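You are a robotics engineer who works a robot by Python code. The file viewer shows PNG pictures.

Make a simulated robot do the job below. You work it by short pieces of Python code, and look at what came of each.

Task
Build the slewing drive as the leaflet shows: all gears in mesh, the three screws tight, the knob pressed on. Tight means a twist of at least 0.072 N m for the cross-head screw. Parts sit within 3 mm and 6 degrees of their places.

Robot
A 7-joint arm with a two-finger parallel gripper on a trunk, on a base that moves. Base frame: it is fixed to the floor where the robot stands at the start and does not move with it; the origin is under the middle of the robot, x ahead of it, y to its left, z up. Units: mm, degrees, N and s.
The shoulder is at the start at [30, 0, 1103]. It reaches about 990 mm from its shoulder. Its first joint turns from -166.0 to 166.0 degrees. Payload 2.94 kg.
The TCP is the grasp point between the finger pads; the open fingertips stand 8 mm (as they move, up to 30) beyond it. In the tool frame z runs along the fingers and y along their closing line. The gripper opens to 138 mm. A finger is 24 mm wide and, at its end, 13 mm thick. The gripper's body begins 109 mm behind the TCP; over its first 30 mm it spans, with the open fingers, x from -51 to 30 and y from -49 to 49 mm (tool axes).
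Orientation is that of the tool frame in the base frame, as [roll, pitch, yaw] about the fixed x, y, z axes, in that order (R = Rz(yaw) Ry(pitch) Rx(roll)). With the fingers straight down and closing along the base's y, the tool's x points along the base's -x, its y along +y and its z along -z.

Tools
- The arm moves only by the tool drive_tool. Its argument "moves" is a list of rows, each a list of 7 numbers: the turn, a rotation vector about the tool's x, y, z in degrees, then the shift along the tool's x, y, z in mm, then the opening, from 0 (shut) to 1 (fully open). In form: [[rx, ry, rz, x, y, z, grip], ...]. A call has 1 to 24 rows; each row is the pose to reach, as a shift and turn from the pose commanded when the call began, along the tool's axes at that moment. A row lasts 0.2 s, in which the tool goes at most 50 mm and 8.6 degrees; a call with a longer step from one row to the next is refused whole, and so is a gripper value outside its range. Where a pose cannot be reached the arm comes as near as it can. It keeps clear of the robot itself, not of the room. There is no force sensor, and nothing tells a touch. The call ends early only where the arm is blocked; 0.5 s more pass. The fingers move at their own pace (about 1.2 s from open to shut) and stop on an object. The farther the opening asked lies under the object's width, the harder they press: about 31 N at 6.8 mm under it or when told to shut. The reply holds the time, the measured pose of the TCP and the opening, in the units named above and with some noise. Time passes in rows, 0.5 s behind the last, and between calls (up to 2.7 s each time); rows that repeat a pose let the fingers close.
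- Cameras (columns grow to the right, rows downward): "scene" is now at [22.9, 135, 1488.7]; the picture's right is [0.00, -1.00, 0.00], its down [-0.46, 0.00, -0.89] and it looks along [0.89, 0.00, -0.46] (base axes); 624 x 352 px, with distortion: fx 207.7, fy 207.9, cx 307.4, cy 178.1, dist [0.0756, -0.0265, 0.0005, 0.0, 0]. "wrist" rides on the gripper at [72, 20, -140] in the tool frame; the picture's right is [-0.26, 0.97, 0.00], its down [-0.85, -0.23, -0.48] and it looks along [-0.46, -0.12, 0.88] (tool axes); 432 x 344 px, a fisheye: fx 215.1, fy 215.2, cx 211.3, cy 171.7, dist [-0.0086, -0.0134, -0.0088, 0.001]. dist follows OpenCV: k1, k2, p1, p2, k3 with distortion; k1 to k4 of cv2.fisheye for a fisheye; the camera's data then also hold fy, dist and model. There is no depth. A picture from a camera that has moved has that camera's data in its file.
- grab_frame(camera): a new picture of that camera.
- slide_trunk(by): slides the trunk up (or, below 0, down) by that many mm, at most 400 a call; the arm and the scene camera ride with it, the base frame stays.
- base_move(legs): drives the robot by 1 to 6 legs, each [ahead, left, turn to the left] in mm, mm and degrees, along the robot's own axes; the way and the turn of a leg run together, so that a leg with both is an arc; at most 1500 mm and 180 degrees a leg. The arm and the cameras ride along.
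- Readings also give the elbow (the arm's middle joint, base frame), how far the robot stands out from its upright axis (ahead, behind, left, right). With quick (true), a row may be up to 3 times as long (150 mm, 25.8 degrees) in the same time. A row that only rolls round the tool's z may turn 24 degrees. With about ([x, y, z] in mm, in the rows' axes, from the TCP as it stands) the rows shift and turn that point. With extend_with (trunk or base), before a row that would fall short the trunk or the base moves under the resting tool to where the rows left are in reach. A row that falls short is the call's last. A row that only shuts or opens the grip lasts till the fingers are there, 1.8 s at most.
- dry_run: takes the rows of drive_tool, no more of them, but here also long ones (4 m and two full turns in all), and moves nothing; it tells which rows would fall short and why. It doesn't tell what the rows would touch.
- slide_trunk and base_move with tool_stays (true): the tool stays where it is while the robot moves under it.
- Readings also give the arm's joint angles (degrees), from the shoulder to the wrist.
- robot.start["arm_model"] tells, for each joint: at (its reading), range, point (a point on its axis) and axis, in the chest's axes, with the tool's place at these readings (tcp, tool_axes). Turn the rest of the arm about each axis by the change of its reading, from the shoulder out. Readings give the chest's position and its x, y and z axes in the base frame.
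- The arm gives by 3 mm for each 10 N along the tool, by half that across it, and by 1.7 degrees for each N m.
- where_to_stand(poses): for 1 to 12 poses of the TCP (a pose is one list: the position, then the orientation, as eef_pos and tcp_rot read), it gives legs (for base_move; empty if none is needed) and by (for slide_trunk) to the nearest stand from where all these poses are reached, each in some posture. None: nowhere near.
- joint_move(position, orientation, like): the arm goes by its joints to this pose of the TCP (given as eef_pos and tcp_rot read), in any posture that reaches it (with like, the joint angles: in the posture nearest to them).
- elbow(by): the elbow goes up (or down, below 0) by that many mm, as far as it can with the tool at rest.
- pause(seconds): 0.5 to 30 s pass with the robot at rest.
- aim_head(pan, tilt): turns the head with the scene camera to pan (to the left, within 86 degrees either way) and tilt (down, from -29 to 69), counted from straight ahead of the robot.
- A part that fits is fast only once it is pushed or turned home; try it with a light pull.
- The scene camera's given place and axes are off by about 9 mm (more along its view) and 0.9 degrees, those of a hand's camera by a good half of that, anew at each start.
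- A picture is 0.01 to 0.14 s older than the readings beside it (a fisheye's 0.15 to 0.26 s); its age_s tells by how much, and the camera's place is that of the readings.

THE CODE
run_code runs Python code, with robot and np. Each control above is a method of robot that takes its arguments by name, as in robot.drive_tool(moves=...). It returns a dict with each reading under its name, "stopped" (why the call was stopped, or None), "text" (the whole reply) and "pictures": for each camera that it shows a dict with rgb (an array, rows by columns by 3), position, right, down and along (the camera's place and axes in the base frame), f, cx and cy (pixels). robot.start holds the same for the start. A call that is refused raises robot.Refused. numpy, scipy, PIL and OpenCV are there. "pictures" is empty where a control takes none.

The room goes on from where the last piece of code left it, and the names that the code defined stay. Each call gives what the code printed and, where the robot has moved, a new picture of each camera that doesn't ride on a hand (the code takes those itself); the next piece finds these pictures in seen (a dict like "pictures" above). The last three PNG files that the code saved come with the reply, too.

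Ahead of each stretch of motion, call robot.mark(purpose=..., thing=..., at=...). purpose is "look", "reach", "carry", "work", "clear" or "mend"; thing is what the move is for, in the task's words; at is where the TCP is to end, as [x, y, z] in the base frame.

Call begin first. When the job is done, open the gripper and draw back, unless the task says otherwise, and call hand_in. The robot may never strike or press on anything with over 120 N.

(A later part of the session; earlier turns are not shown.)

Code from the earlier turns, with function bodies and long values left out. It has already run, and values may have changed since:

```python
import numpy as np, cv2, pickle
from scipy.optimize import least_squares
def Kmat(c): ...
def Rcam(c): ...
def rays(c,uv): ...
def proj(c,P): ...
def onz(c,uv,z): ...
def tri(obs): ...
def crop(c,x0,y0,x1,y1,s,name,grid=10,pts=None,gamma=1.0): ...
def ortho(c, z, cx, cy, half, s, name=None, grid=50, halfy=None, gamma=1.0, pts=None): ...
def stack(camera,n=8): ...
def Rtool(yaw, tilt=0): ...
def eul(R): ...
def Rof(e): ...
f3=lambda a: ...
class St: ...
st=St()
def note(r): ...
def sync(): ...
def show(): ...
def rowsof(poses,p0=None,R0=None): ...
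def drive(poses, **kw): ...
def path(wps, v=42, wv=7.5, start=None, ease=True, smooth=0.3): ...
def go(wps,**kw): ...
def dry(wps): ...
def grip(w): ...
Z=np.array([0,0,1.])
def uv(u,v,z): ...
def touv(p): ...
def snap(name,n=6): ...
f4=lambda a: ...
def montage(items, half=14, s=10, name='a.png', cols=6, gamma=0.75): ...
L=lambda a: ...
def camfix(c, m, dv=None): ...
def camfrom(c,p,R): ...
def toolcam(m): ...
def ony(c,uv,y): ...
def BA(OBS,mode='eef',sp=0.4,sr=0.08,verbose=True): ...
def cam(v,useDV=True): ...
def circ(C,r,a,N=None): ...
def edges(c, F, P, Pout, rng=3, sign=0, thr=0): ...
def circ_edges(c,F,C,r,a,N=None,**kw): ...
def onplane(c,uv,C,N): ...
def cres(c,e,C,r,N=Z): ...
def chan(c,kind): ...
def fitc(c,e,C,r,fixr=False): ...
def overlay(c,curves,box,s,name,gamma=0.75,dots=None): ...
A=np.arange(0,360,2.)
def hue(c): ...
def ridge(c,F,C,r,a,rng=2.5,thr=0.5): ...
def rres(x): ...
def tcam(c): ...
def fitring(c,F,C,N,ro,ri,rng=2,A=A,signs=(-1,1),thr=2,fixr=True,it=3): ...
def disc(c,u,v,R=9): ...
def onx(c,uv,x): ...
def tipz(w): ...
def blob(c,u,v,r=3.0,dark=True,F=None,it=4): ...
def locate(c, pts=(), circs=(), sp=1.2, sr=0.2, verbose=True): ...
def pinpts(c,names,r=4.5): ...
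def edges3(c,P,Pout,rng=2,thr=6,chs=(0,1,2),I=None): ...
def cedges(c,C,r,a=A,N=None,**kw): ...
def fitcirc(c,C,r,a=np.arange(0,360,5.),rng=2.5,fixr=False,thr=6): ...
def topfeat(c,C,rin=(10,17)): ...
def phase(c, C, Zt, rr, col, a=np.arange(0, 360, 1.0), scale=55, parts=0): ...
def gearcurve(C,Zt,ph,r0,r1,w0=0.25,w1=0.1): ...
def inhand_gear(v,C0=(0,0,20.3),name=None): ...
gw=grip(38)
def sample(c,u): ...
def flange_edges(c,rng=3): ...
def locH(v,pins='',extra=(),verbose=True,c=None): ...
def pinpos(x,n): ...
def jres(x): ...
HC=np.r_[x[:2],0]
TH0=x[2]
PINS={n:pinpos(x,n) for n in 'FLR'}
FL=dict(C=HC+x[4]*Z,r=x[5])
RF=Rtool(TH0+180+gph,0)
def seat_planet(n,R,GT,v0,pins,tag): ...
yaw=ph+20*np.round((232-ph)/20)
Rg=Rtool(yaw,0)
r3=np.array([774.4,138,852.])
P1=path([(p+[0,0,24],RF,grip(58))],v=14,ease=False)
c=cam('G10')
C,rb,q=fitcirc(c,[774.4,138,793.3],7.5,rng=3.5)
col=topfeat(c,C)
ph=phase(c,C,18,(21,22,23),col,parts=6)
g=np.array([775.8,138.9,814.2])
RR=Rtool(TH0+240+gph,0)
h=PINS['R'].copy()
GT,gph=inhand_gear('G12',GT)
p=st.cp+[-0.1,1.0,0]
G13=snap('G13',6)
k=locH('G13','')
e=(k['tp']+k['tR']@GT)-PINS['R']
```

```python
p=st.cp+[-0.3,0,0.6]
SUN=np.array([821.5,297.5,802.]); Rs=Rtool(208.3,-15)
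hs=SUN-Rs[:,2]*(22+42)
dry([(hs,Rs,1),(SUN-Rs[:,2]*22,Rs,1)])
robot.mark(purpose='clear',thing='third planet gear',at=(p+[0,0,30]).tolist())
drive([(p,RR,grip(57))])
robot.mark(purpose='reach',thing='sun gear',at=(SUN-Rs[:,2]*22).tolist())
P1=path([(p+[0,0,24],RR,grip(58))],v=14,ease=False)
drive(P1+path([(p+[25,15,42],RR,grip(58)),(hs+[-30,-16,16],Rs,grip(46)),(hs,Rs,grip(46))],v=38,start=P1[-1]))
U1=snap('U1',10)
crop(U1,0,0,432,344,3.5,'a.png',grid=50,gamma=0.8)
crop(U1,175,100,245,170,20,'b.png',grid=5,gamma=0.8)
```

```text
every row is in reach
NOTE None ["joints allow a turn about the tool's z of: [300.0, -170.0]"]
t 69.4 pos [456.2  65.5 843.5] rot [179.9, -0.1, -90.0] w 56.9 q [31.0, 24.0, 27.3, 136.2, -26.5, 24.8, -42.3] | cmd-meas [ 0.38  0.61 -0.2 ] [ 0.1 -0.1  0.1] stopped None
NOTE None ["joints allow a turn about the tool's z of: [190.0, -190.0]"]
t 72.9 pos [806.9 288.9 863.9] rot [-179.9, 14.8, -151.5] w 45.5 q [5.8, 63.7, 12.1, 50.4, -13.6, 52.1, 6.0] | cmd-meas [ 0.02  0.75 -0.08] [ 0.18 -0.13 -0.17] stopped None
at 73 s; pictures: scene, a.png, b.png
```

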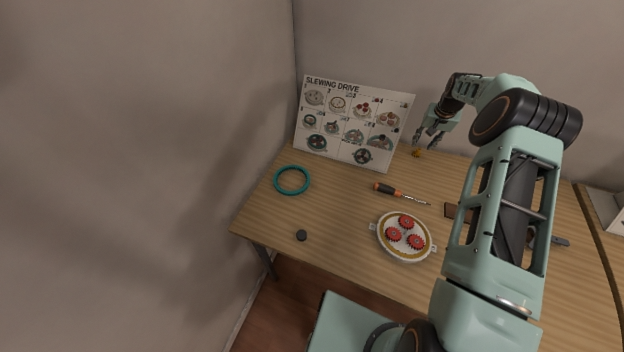

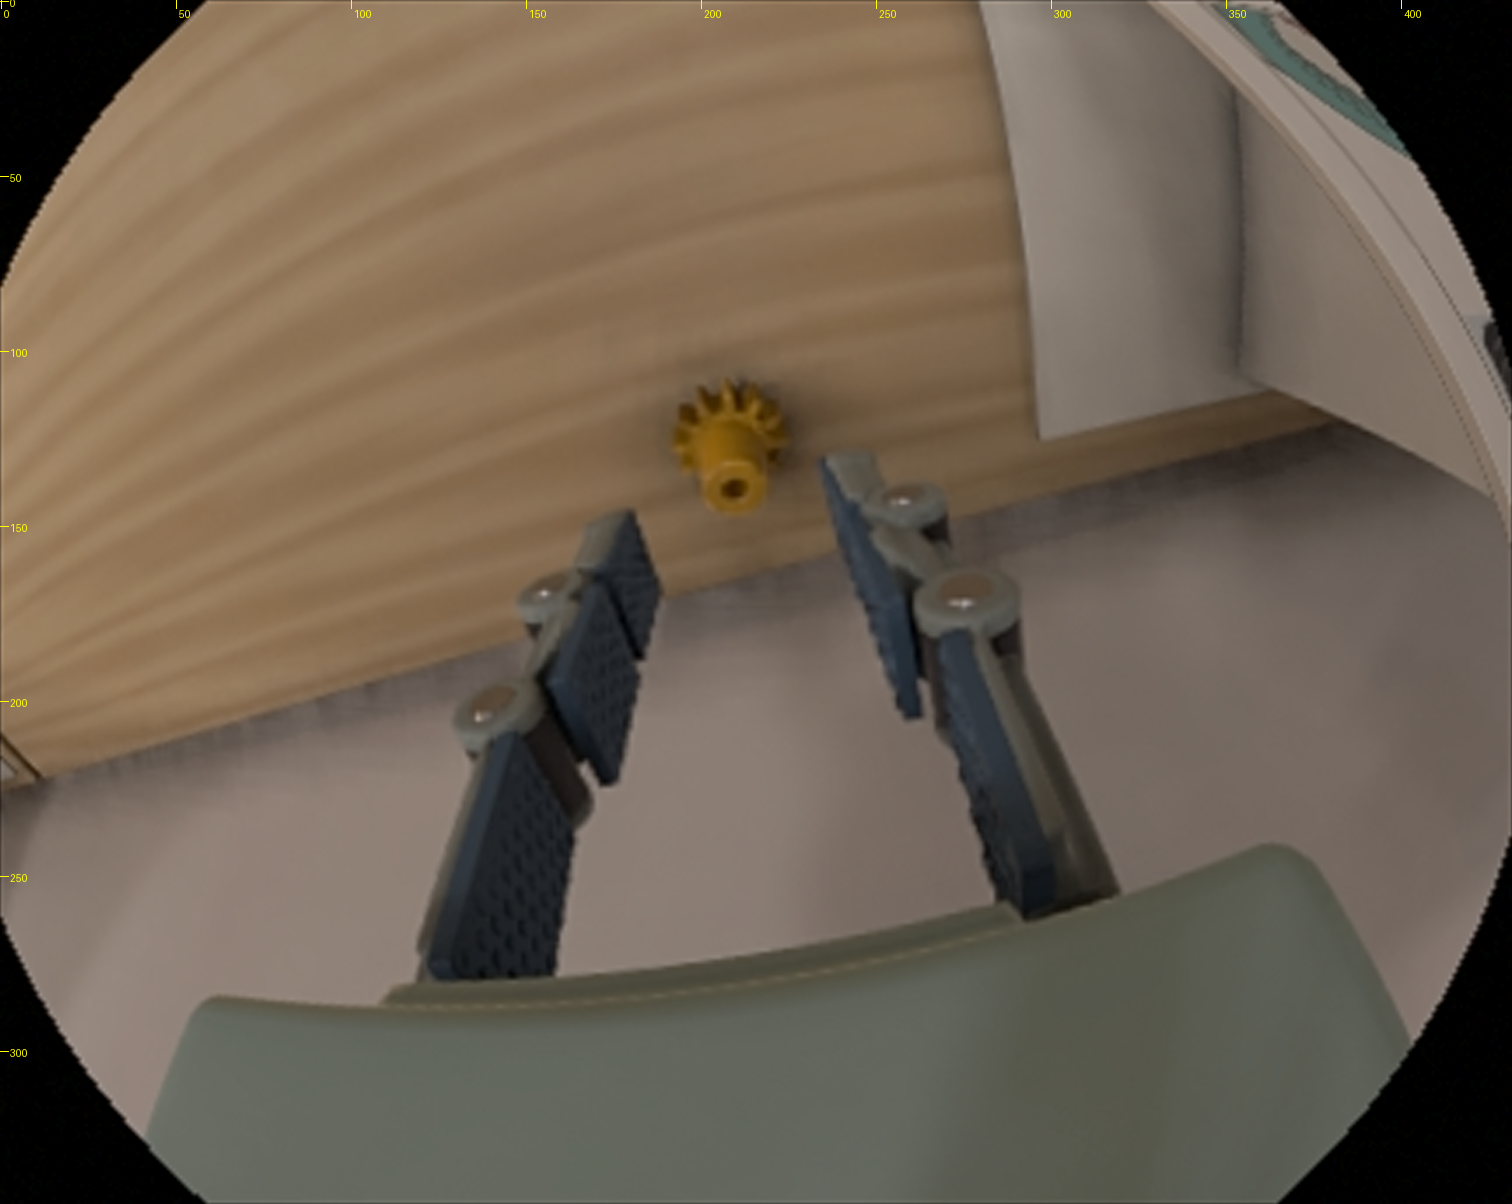

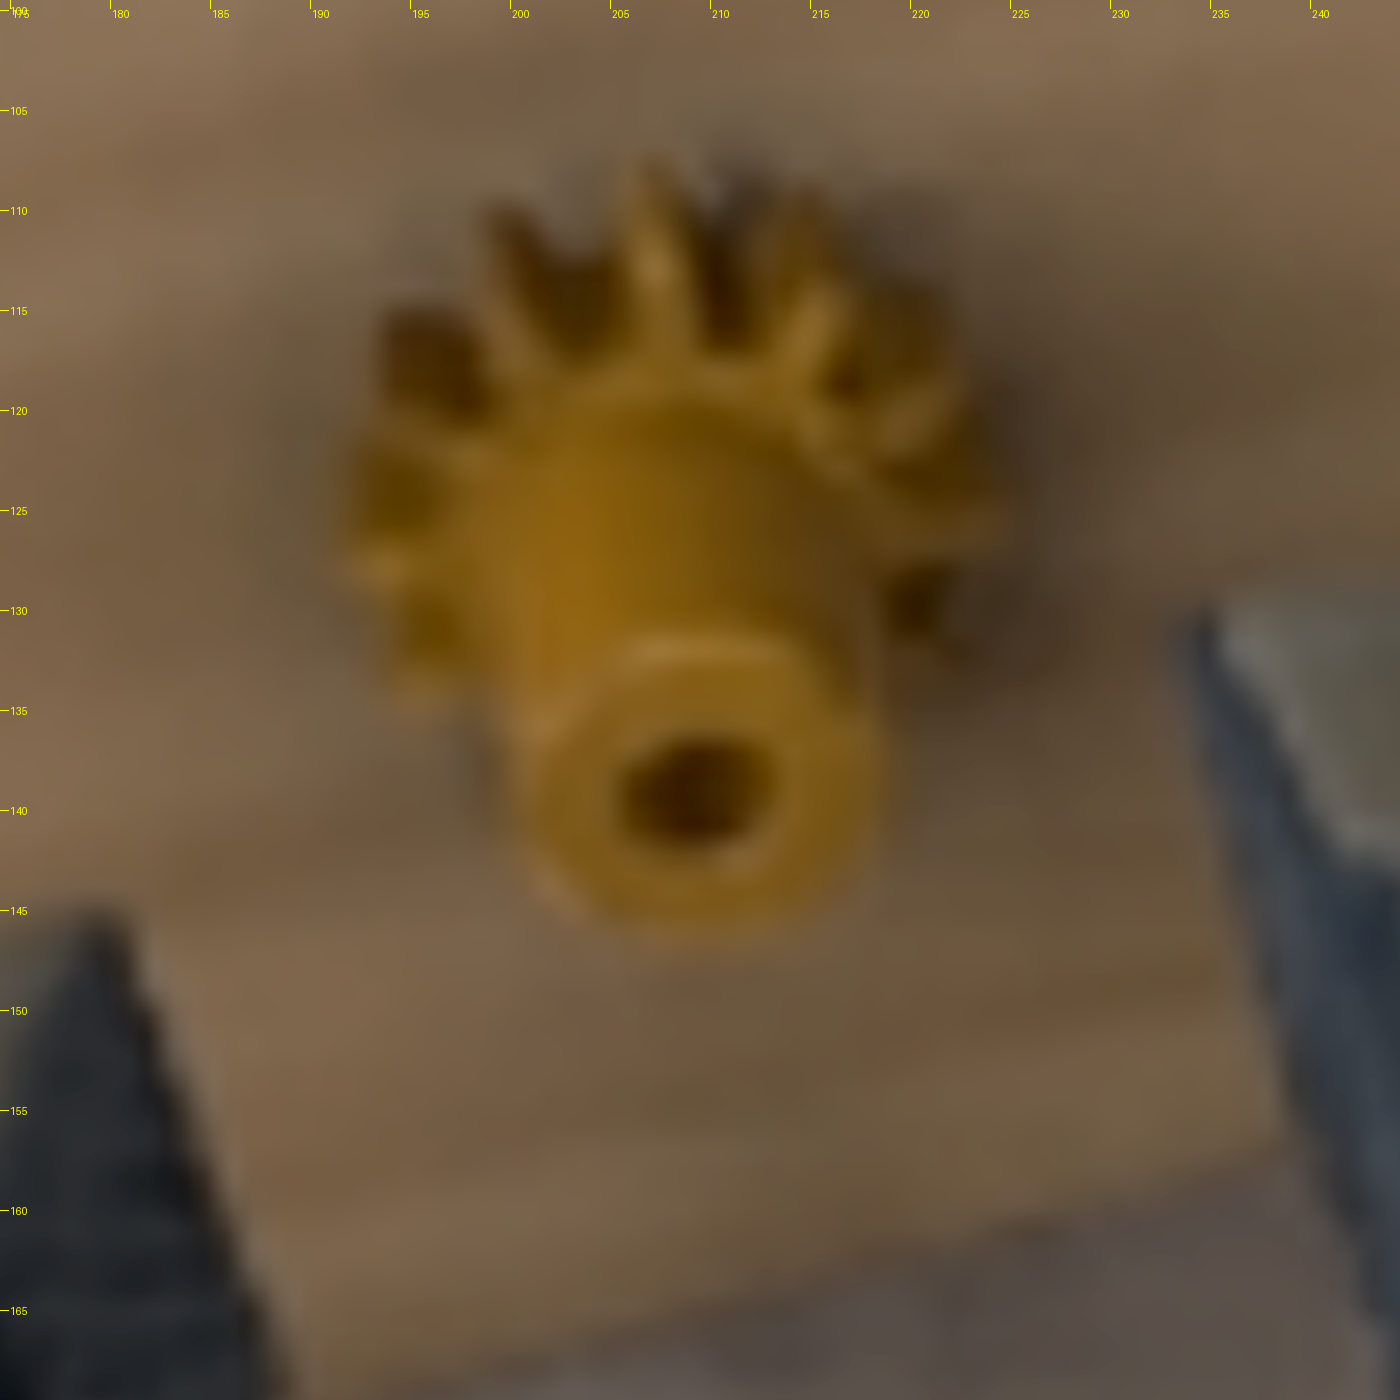

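```python
c=cam('U1')
print('wall',[touv(p) for p in onz(c,[(11,222),(190,169),(300,143),(380,121)],781.3)])
top=blob(U1,209.3,139.1,5.5); print(top)
for zt in (810,813,816): print(zt,onz(c,[top],zt))
tips=[(207.3,111.8),(199.0,114.0),(193.2,120.3),(191.5,128.0),(216.3,113.6),(222.5,118.8),(224.8,125.8),(194.3,135.0)]
P=onz(c,tips,793.3); S=least_squares(lambda x:np.linalg.norm(P[:,:2]-x[:2],axis=1)-x[2],[821,297,17]); print(S.x,S.fun)
Cs=np.r_[S.x[:2],793.3]; an=np.degrees(np.arctan2(*(P-Cs)[:,1::-1].T)); print(an%360,an%30)
print(tri([(c,top),(cam('G10'),((1002+.5)/3.5-.5,(851+.5)/3.5-.5))]))
zs=np.linspace(800,825,251); d=[np.linalg.norm(onz(c,[top],z)[0,:2]-Cs[:2]) for z in zs]; zt=zs[np.argmin(d)]; print('top z',zt,min(d))
ph=np.median(an%30)
overlay(c,[gearcurve(Cs,12,ph,11.9,17.3),circ(np.r_[Cs[:2],zt],9.5,A[::3]),circ(Cs,10,A[::3]),circ(np.r_[Cs[:2],781.3],17.3,ph+np.arange(12)*30)],(185,100,235,152),26,'a.png')
```

```text
wall [array([ 924.78, -677.47,  781.3 ]), array([ 914.44, -181.24,  781.3 ]), array([917.95, -37.74, 781.3 ]), array([913.56, 101.56, 781.3 ])]
[209.15 139.23]
810 [[819.85 294.89 810.  ]]
813 [[817.91 294.22 813.  ]]
816 [[815.97 293.55 816.  ]]
[815.67 293.9   17.13] [ 0.06  0.34 -0.2  -0.18 -0.15 -0.13  0.12  0.13]
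[195.64 223.82 254.46 285.98 164.5  134.41 104.82 316.75] [15.64 13.82 14.46 15.98 14.5  14.41 14.82 16.75]
(array([819.92, 294.82, 810.66]), [array([-0.03,  0.43]), array([ 0.13, -0.29])])
top z 816.3 0.43247020820072263
at 73 s; pictures: a.png
```

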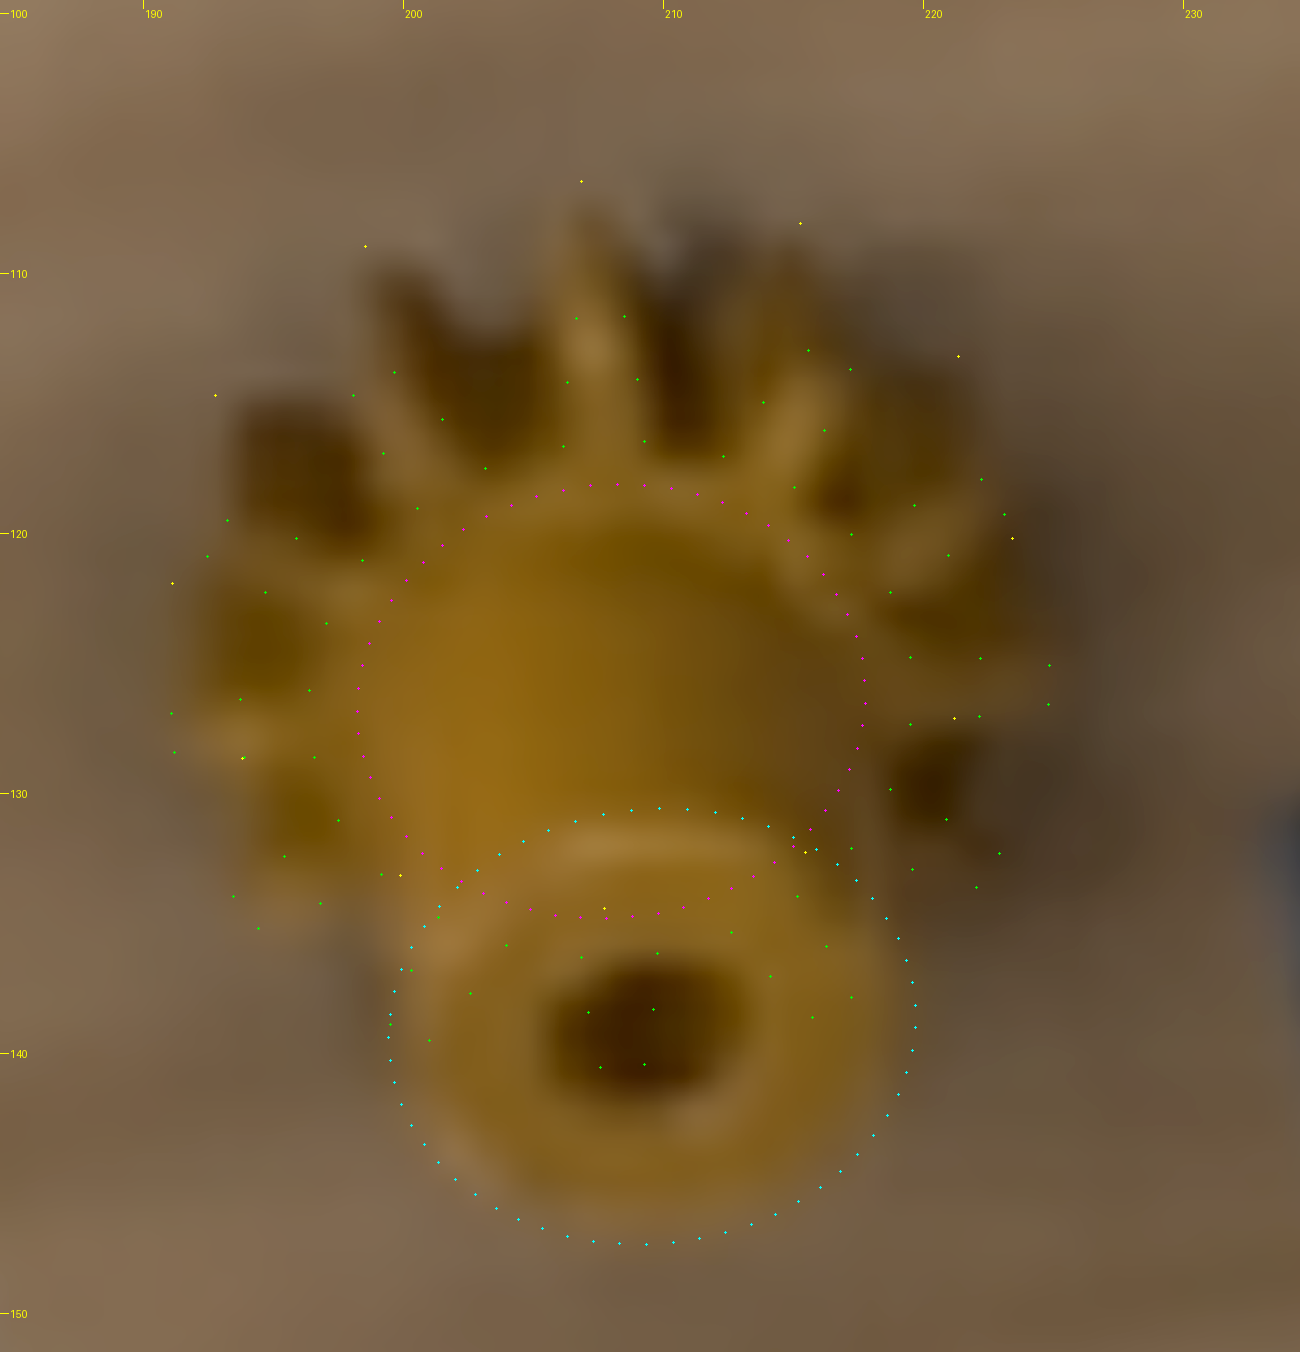

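```python
SUN=np.array([816.5,294.2,806.]); g=SUN-Rs[:,2]*23.1+[0,0.5,0]
robot.mark(purpose='reach',thing='sun gear',at=g.tolist())
go([(g,Rs,grip(40))],v=14)
U2=snap('U2',8)
c=cam('U2'); top=blob(U2,*proj(c,[816,294,816])[0],6); print(top,[ (z,onz(c,[top],z)[0]) for z in (813,816)], tri([(c,top),(cam('U1'),(209.15,139.23))]))
Cs=np.r_[onz(c,[top],816)[0,:2],793.3]
overlay(c,[gearcurve(Cs,12,14.7,11.9,17.3),circ(np.r_[Cs[:2],816],9,A[::3]),circ(Cs,9,A[::3])],(170,110,250,190),16,'a.png')
print(st.R.T@(np.r_[Cs[:2],806]-st.p),st.r['chest axes'][2])
```

```text
NOTE None ["joints allow a turn about the tool's z of: [180.0, -190.0]"]
t 74.3 pos [811.3 292.2 827. ] rot [-179.8, 14.8, -151.5] w 40.6 q [5.3, 67.9, 11.6, 47.9, -13.7, 50.3, 5.9] | cmd-meas [-0.06 -0.33  1.31] [ 0.27 -0.08 -0.15] stopped None
[209.21 159.42] [(813, array([817.54, 293.82, 813.  ])), (816, array([815.17, 293.05, 816.  ]))] (array([819.87, 294.74, 810.02]), [array([0.19, 0.  ]), array([-0.16, -0.  ])])
[ 1.69 -1.02 21.28] [0.0, 0.0, 1.0]
at 74 s; pictures: scene, a.png
```

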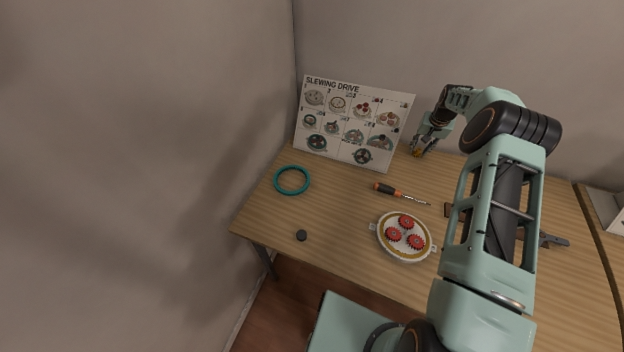

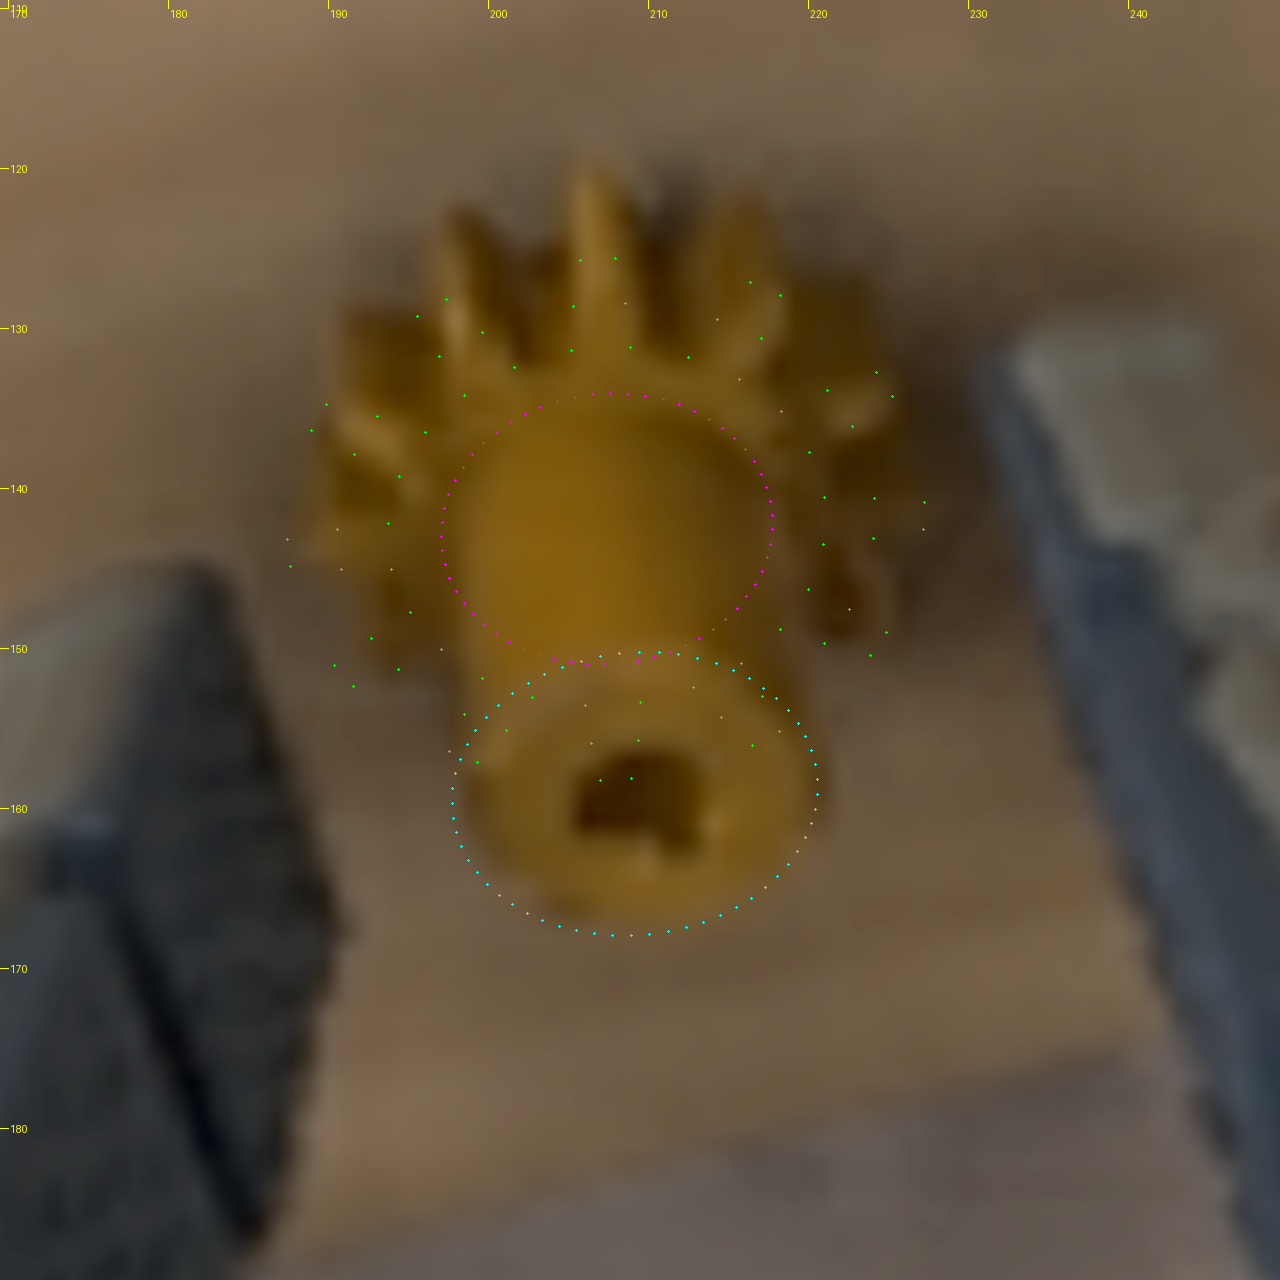

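```python
g=g+Rs@np.array([0,-0.8,0])+[0,0,0.8]
gs=grip(6)
drive([(g,Rs,grip(40)),(g,Rs,gs)])
U3=snap('U3',10)
c=cam('U3'); print(st.r['chest axes'][2])
top=blob(U3,209.8,159,6); print(top)
Cs=np.r_[onz(c,[top],815.5)[0,:2],793.3]
overlay(c,[gearcurve(Cs,12,14.7,11.9,17.3),circ(np.r_[Cs[:2],815.5],9,A[::3]),circ(Cs,9,A[::3])],(175,110,245,180),18,'a.png')
print(Cs,st.R.T@(np.r_[Cs[:2],806]-st.p))
```

```text
NOTE None ["joints allow a turn about the tool's z of: [180.0, -190.0]"]
t 75.2 pos [811.8 291.4 827.9] rot [-179.8, 14.8, -151.6] w 17.7 q [5.4, 67.9, 11.6, 47.8, -13.7, 50.5, 5.8] | cmd-meas [-0.18 -0.24  1.21] [ 0.27 -0.08 -0.05] stopped None
[0.0, 0.0, 1.0]
[207.78 160.94]
[818.51 291.84 793.3 ] [-0.31 -2.73 22.74]
at 75 s; pictures: scene, a.png
```

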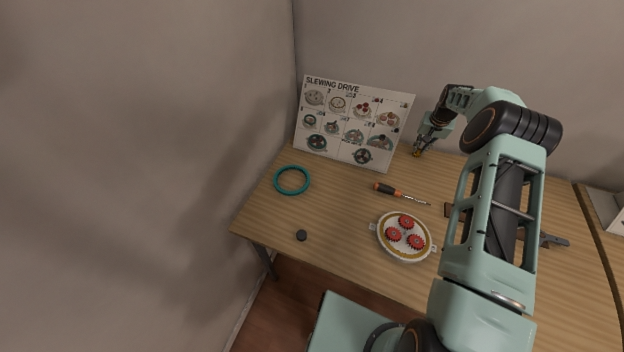

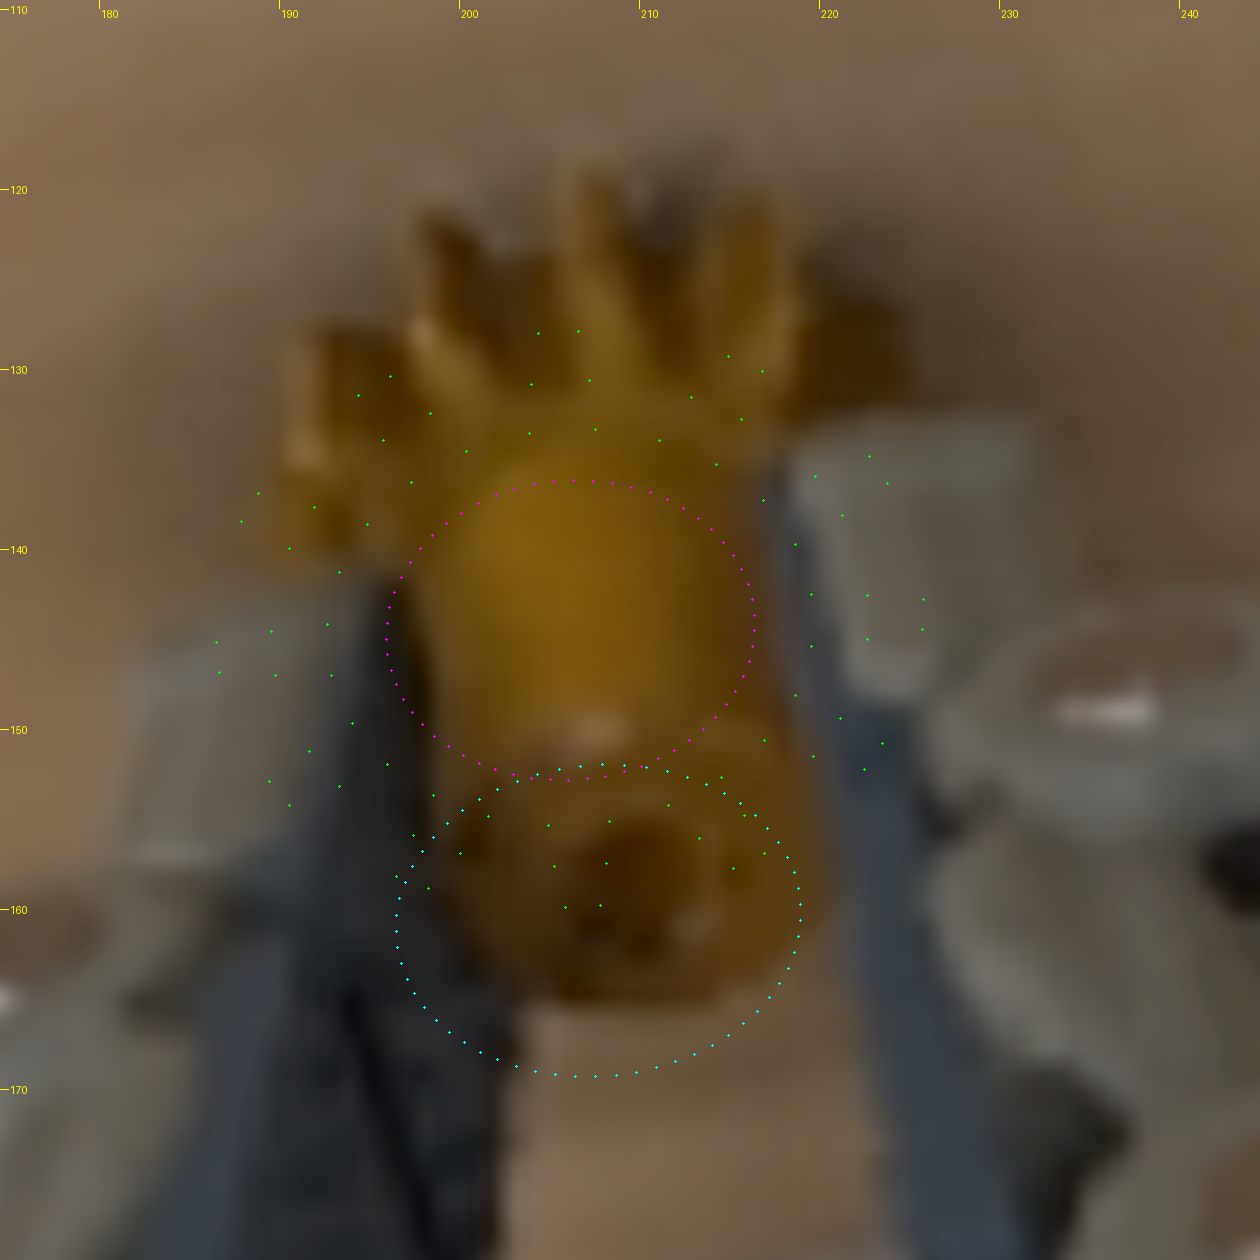

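```python
c=cam('U3'); Ct=onz(c,[(209.6,157.8)],815.5)[0]; print(Ct)
ST=st.R.T@(Ct-st.p); SAX=st.R.T@Z; SB=ST-34.2*SAX; print(ST,SAX,SB)
h=HC+834*Z-Rs@SB+[0.8,0.3,0]; print(h)
robot.mark(purpose='carry',thing='sun gear',at=(h-24*Z).tolist())
go([(g+[-8,-4,55],Rs,gs),(h+[14,8,14],Rs,gs),(h,Rs,gs)],v=32)
U4=snap('U4',10)
k=locH('U4',''); print('sun bottom vs centre',k['tp']+k['tR']@SB-HC)
T=lambda P:P@k['tR'].T+k['tp']
overlay(k,[circ(HC+807.7*Z,62.4,A),circ(FL['C'],FL['r'],A)]+[circ(P,6.3,A[::5]) for P in PINS.values()],(110,30,310,200),7.5,'a.png',gamma=0.9)
overlay(k,[gearcurve(T(SB)+12*Z,12,14.7,11.9,17.3),circ(T(ST),9,A[::3]),gearcurve(T(SB),12,14.7,11.9,17.3)],(175,105,245,175),18,'b.png')
```

```text
[815.1  292.53 815.5 ]
[-0.16 -0.54 12.87] [-0.26 -0.   -0.97] [ 8.58 -0.42 45.93]
[453.42  99.95 880.59]
NOTE None ["joints allow a turn about the tool's z of: [240.0, -240.0]"]
t 78.8 pos [454.1  99.6 880.7] rot [-179.8, 14.9, -151.6] w 17.7 q [10.3, 11.0, 10.4, 146.0, -15.1, 8.6, 15.1] | cmd-meas [-0.68  0.35 -0.11] [ 0.22  0.   -0.05] stopped None
  loc: tool [452.53  99.9  880.89] vs reading [-1.57  0.3   0.19] rot [0.07 0.19 0.02] pt res [] circ [(138, 0.1)]
sun bottom vs centre [ -0.25   0.13 834.28]
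at 79 s; pictures: scene, a.png, b.png
```

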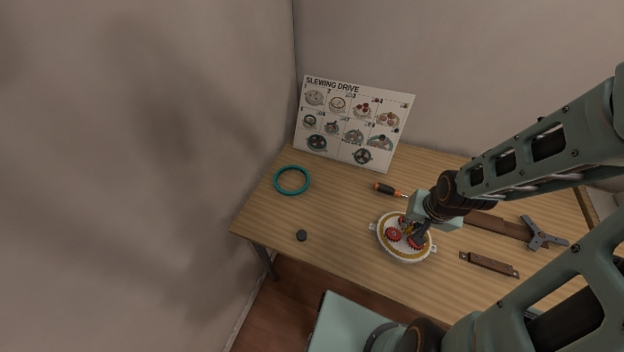

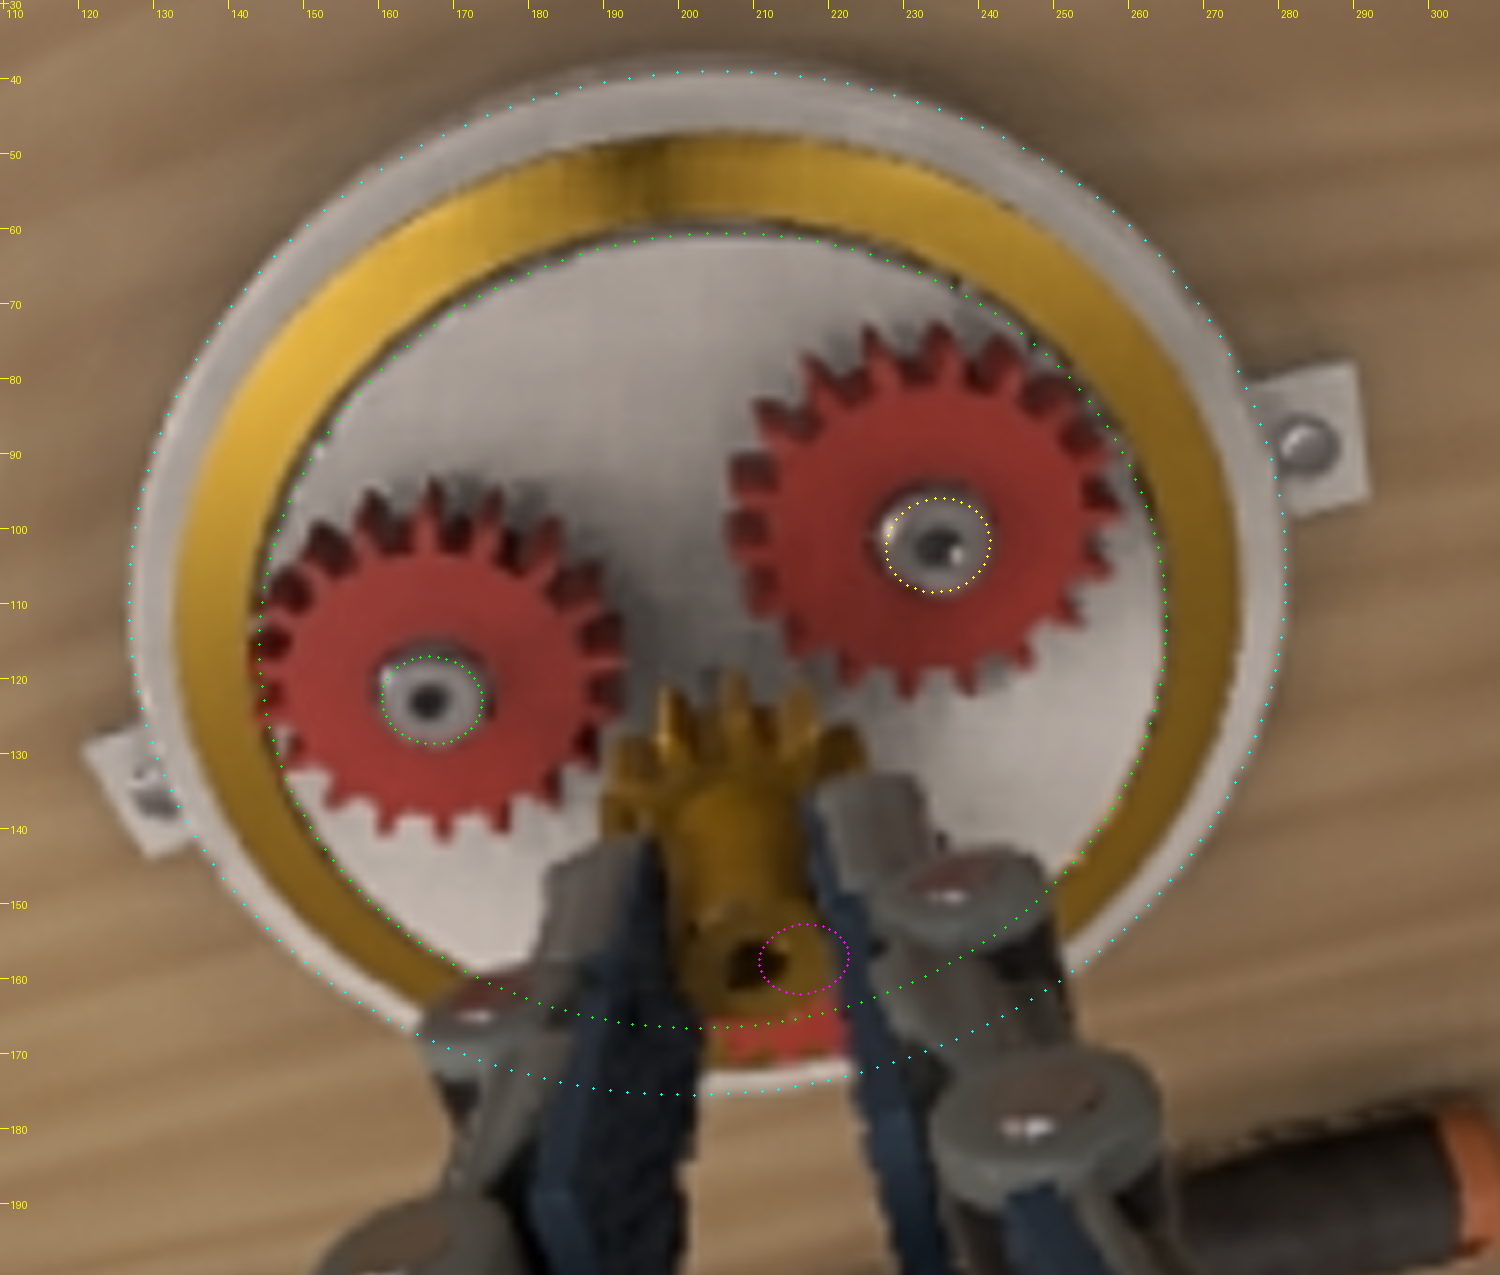

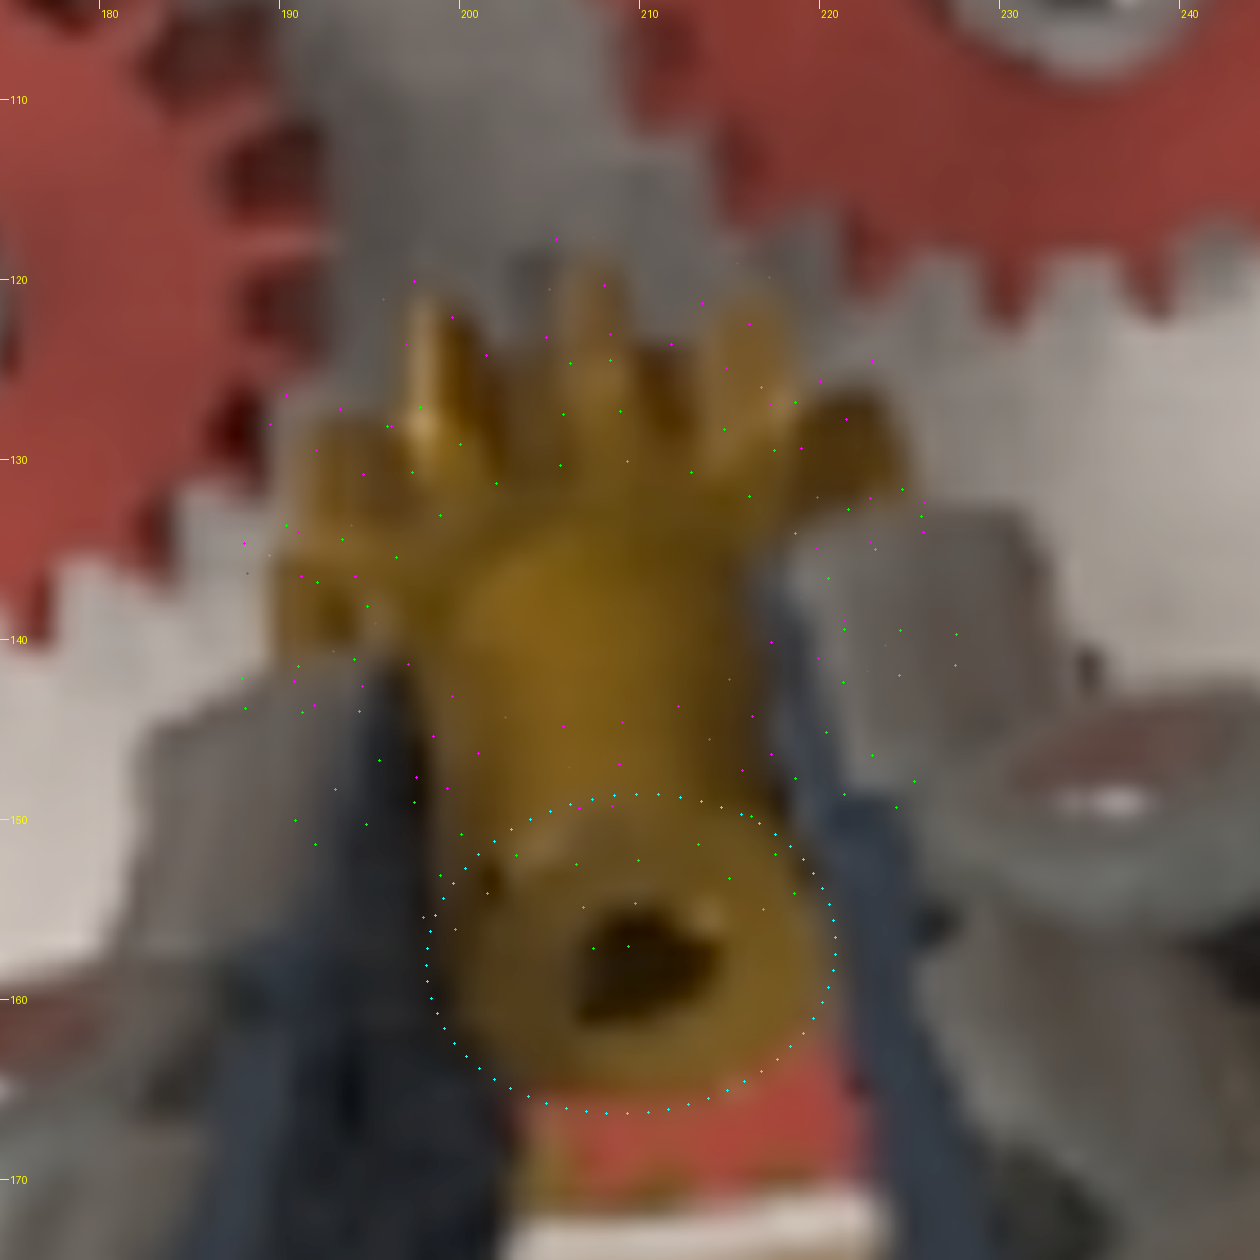

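```python
ST[1]=0; SB[1]=0
k=locH('U4','R'); e=k['tp']+k['tR']@SB-HC; print(e)
for n,d in(('L',120),('R',240)):
    Cg=PINS[n]-2.2*Z; print(n,phase(k,Cg,18,(21,22,23),topfeat(k,Cg))%20,(TH0+d)%20)
p=st.cp-np.r_[e[:2],0]*0.8
dry([(p-Z*12,Rs,gs),(p-Z*26,Rs,gs)])
drive([(p-Z*d,Rs,gs) for d in (1.5,3.5,5.5,7.5,9.5,11)])
U5=snap('U5',8); k=locH('U5','R'); print('sun bottom',k['tp']+k['tR']@SB-HC,st.r['chest axes'][2])
T=lambda P:P@k['tR'].T+k['tp']
overlay(k,[gearcurve(T(SB)+12*Z,12,14.7,11.9,17.3),circ(T(ST),9,A[::3])],(165,95,255,175),15,'b.png')
```

```text
loc: tool [452.34 100.05 880.82] vs reading [-1.76  0.45  0.12] rot [ 0.02  0.11 -0.03] pt res [[0.3, -0.1]] circ [(138, 0.1)]
[ -0.56   0.61 834.22]
L 10.848854753636633 10.060722430210632
R 9.823961129240523 10.06072243021066
every row is in reach
NOTE None ["joints allow a turn about the tool's z of: [240.0, -250.0]"]
t 80.4 pos [453.   98.9 869.6] rot [-179.8, 14.7, -151.7] w 17.7 q [7.5, 12.9, 7.4, 146.2, -17.0, 6.6, 17.0] | cmd-meas [ 0.87  0.57 -0.01] [ 0.31 -0.17  0.05] stopped None
  loc: tool [451.71  98.95 869.71] vs reading [-1.29  0.05  0.11] rot [-0.04  0.08 -0.04] pt res [[0.25, -0.08]] circ [(140, 0.1)]
sun bottom [ -1.32  -0.63 823.1 ] [-0.0001, -0.0001, 1.0]
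at 80 s; pictures: scene, b.png
```

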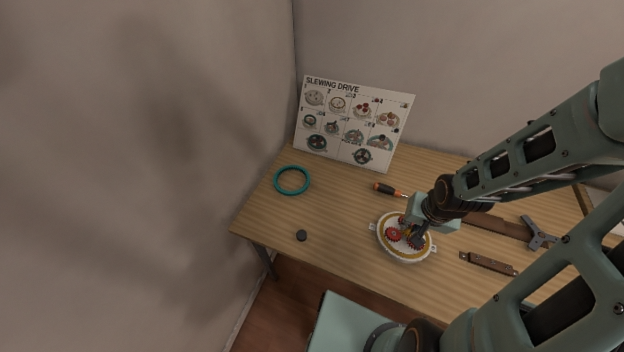

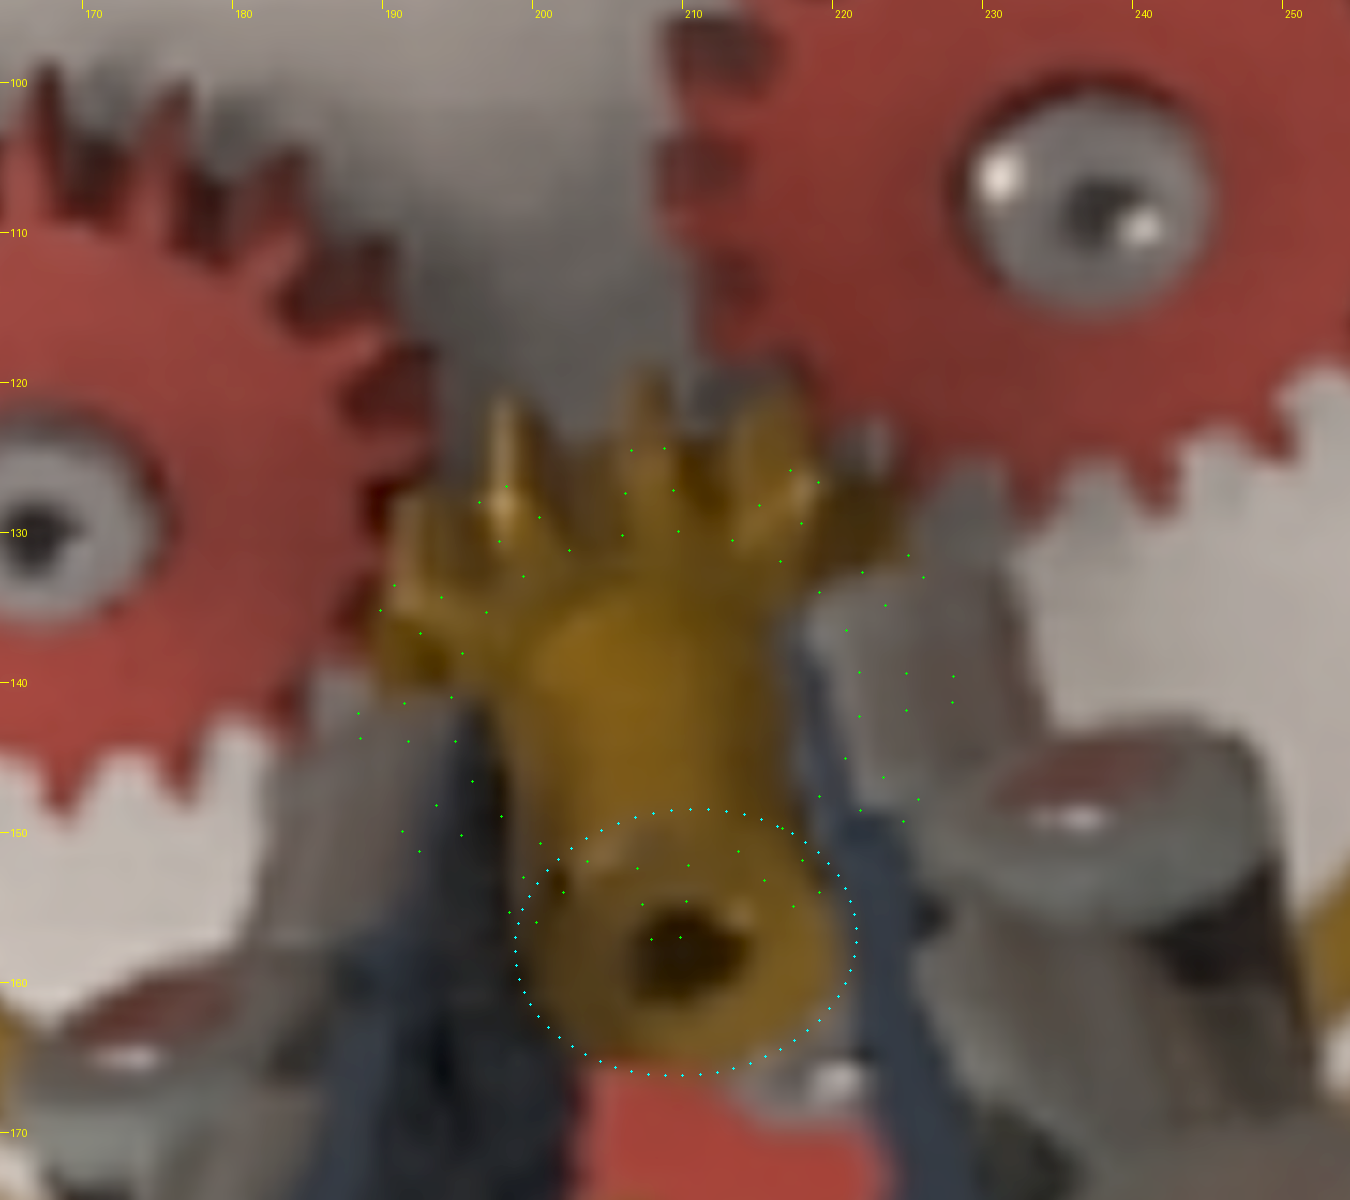

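```python
p=st.cp+[-0.5,-0.3,0]
drive([(p-Z*d,Rs,gs) for d in (1.5,3.5,6,9,11.5,13.0)])
U6=snap('U6',8); k=locH('U6','R'); print('sun bottom',k['tp']+k['tR']@SB-HC,st.r['chest axes'][2])
T=lambda P:P@k['tR'].T+k['tp']
overlay(k,[gearcurve(T(SB)+12*Z,12,14.7,11.9,17.3),circ(T(ST),9,A[::3])],(150,85,275,185),11,'b.png')
```

```text
NOTE None ["joints allow a turn about the tool's z of: [250.0, -250.0]"]
t 81.9 pos [453.1  98.9 857.3] rot [-179.8, 14.8, -151.7] w 17.7 q [3.6, 15.4, 3.2, 146.5, -18.5, 3.5, 18.5] | cmd-meas [ 0.27  0.27 -0.71] [ 0.26 -0.08  0.05] stopped None
  loc: tool [451.79  98.67 857.15] vs reading [-1.31 -0.23 -0.15] rot [ 0.01  0.13 -0.08] pt res [[0.11, -0.13]] circ [(136, 0.1)]
sun bottom [ -1.2   -0.82 810.54] [-0.0002, -0.0001, 1.0]
at 82 s; pictures: scene, b.png
```

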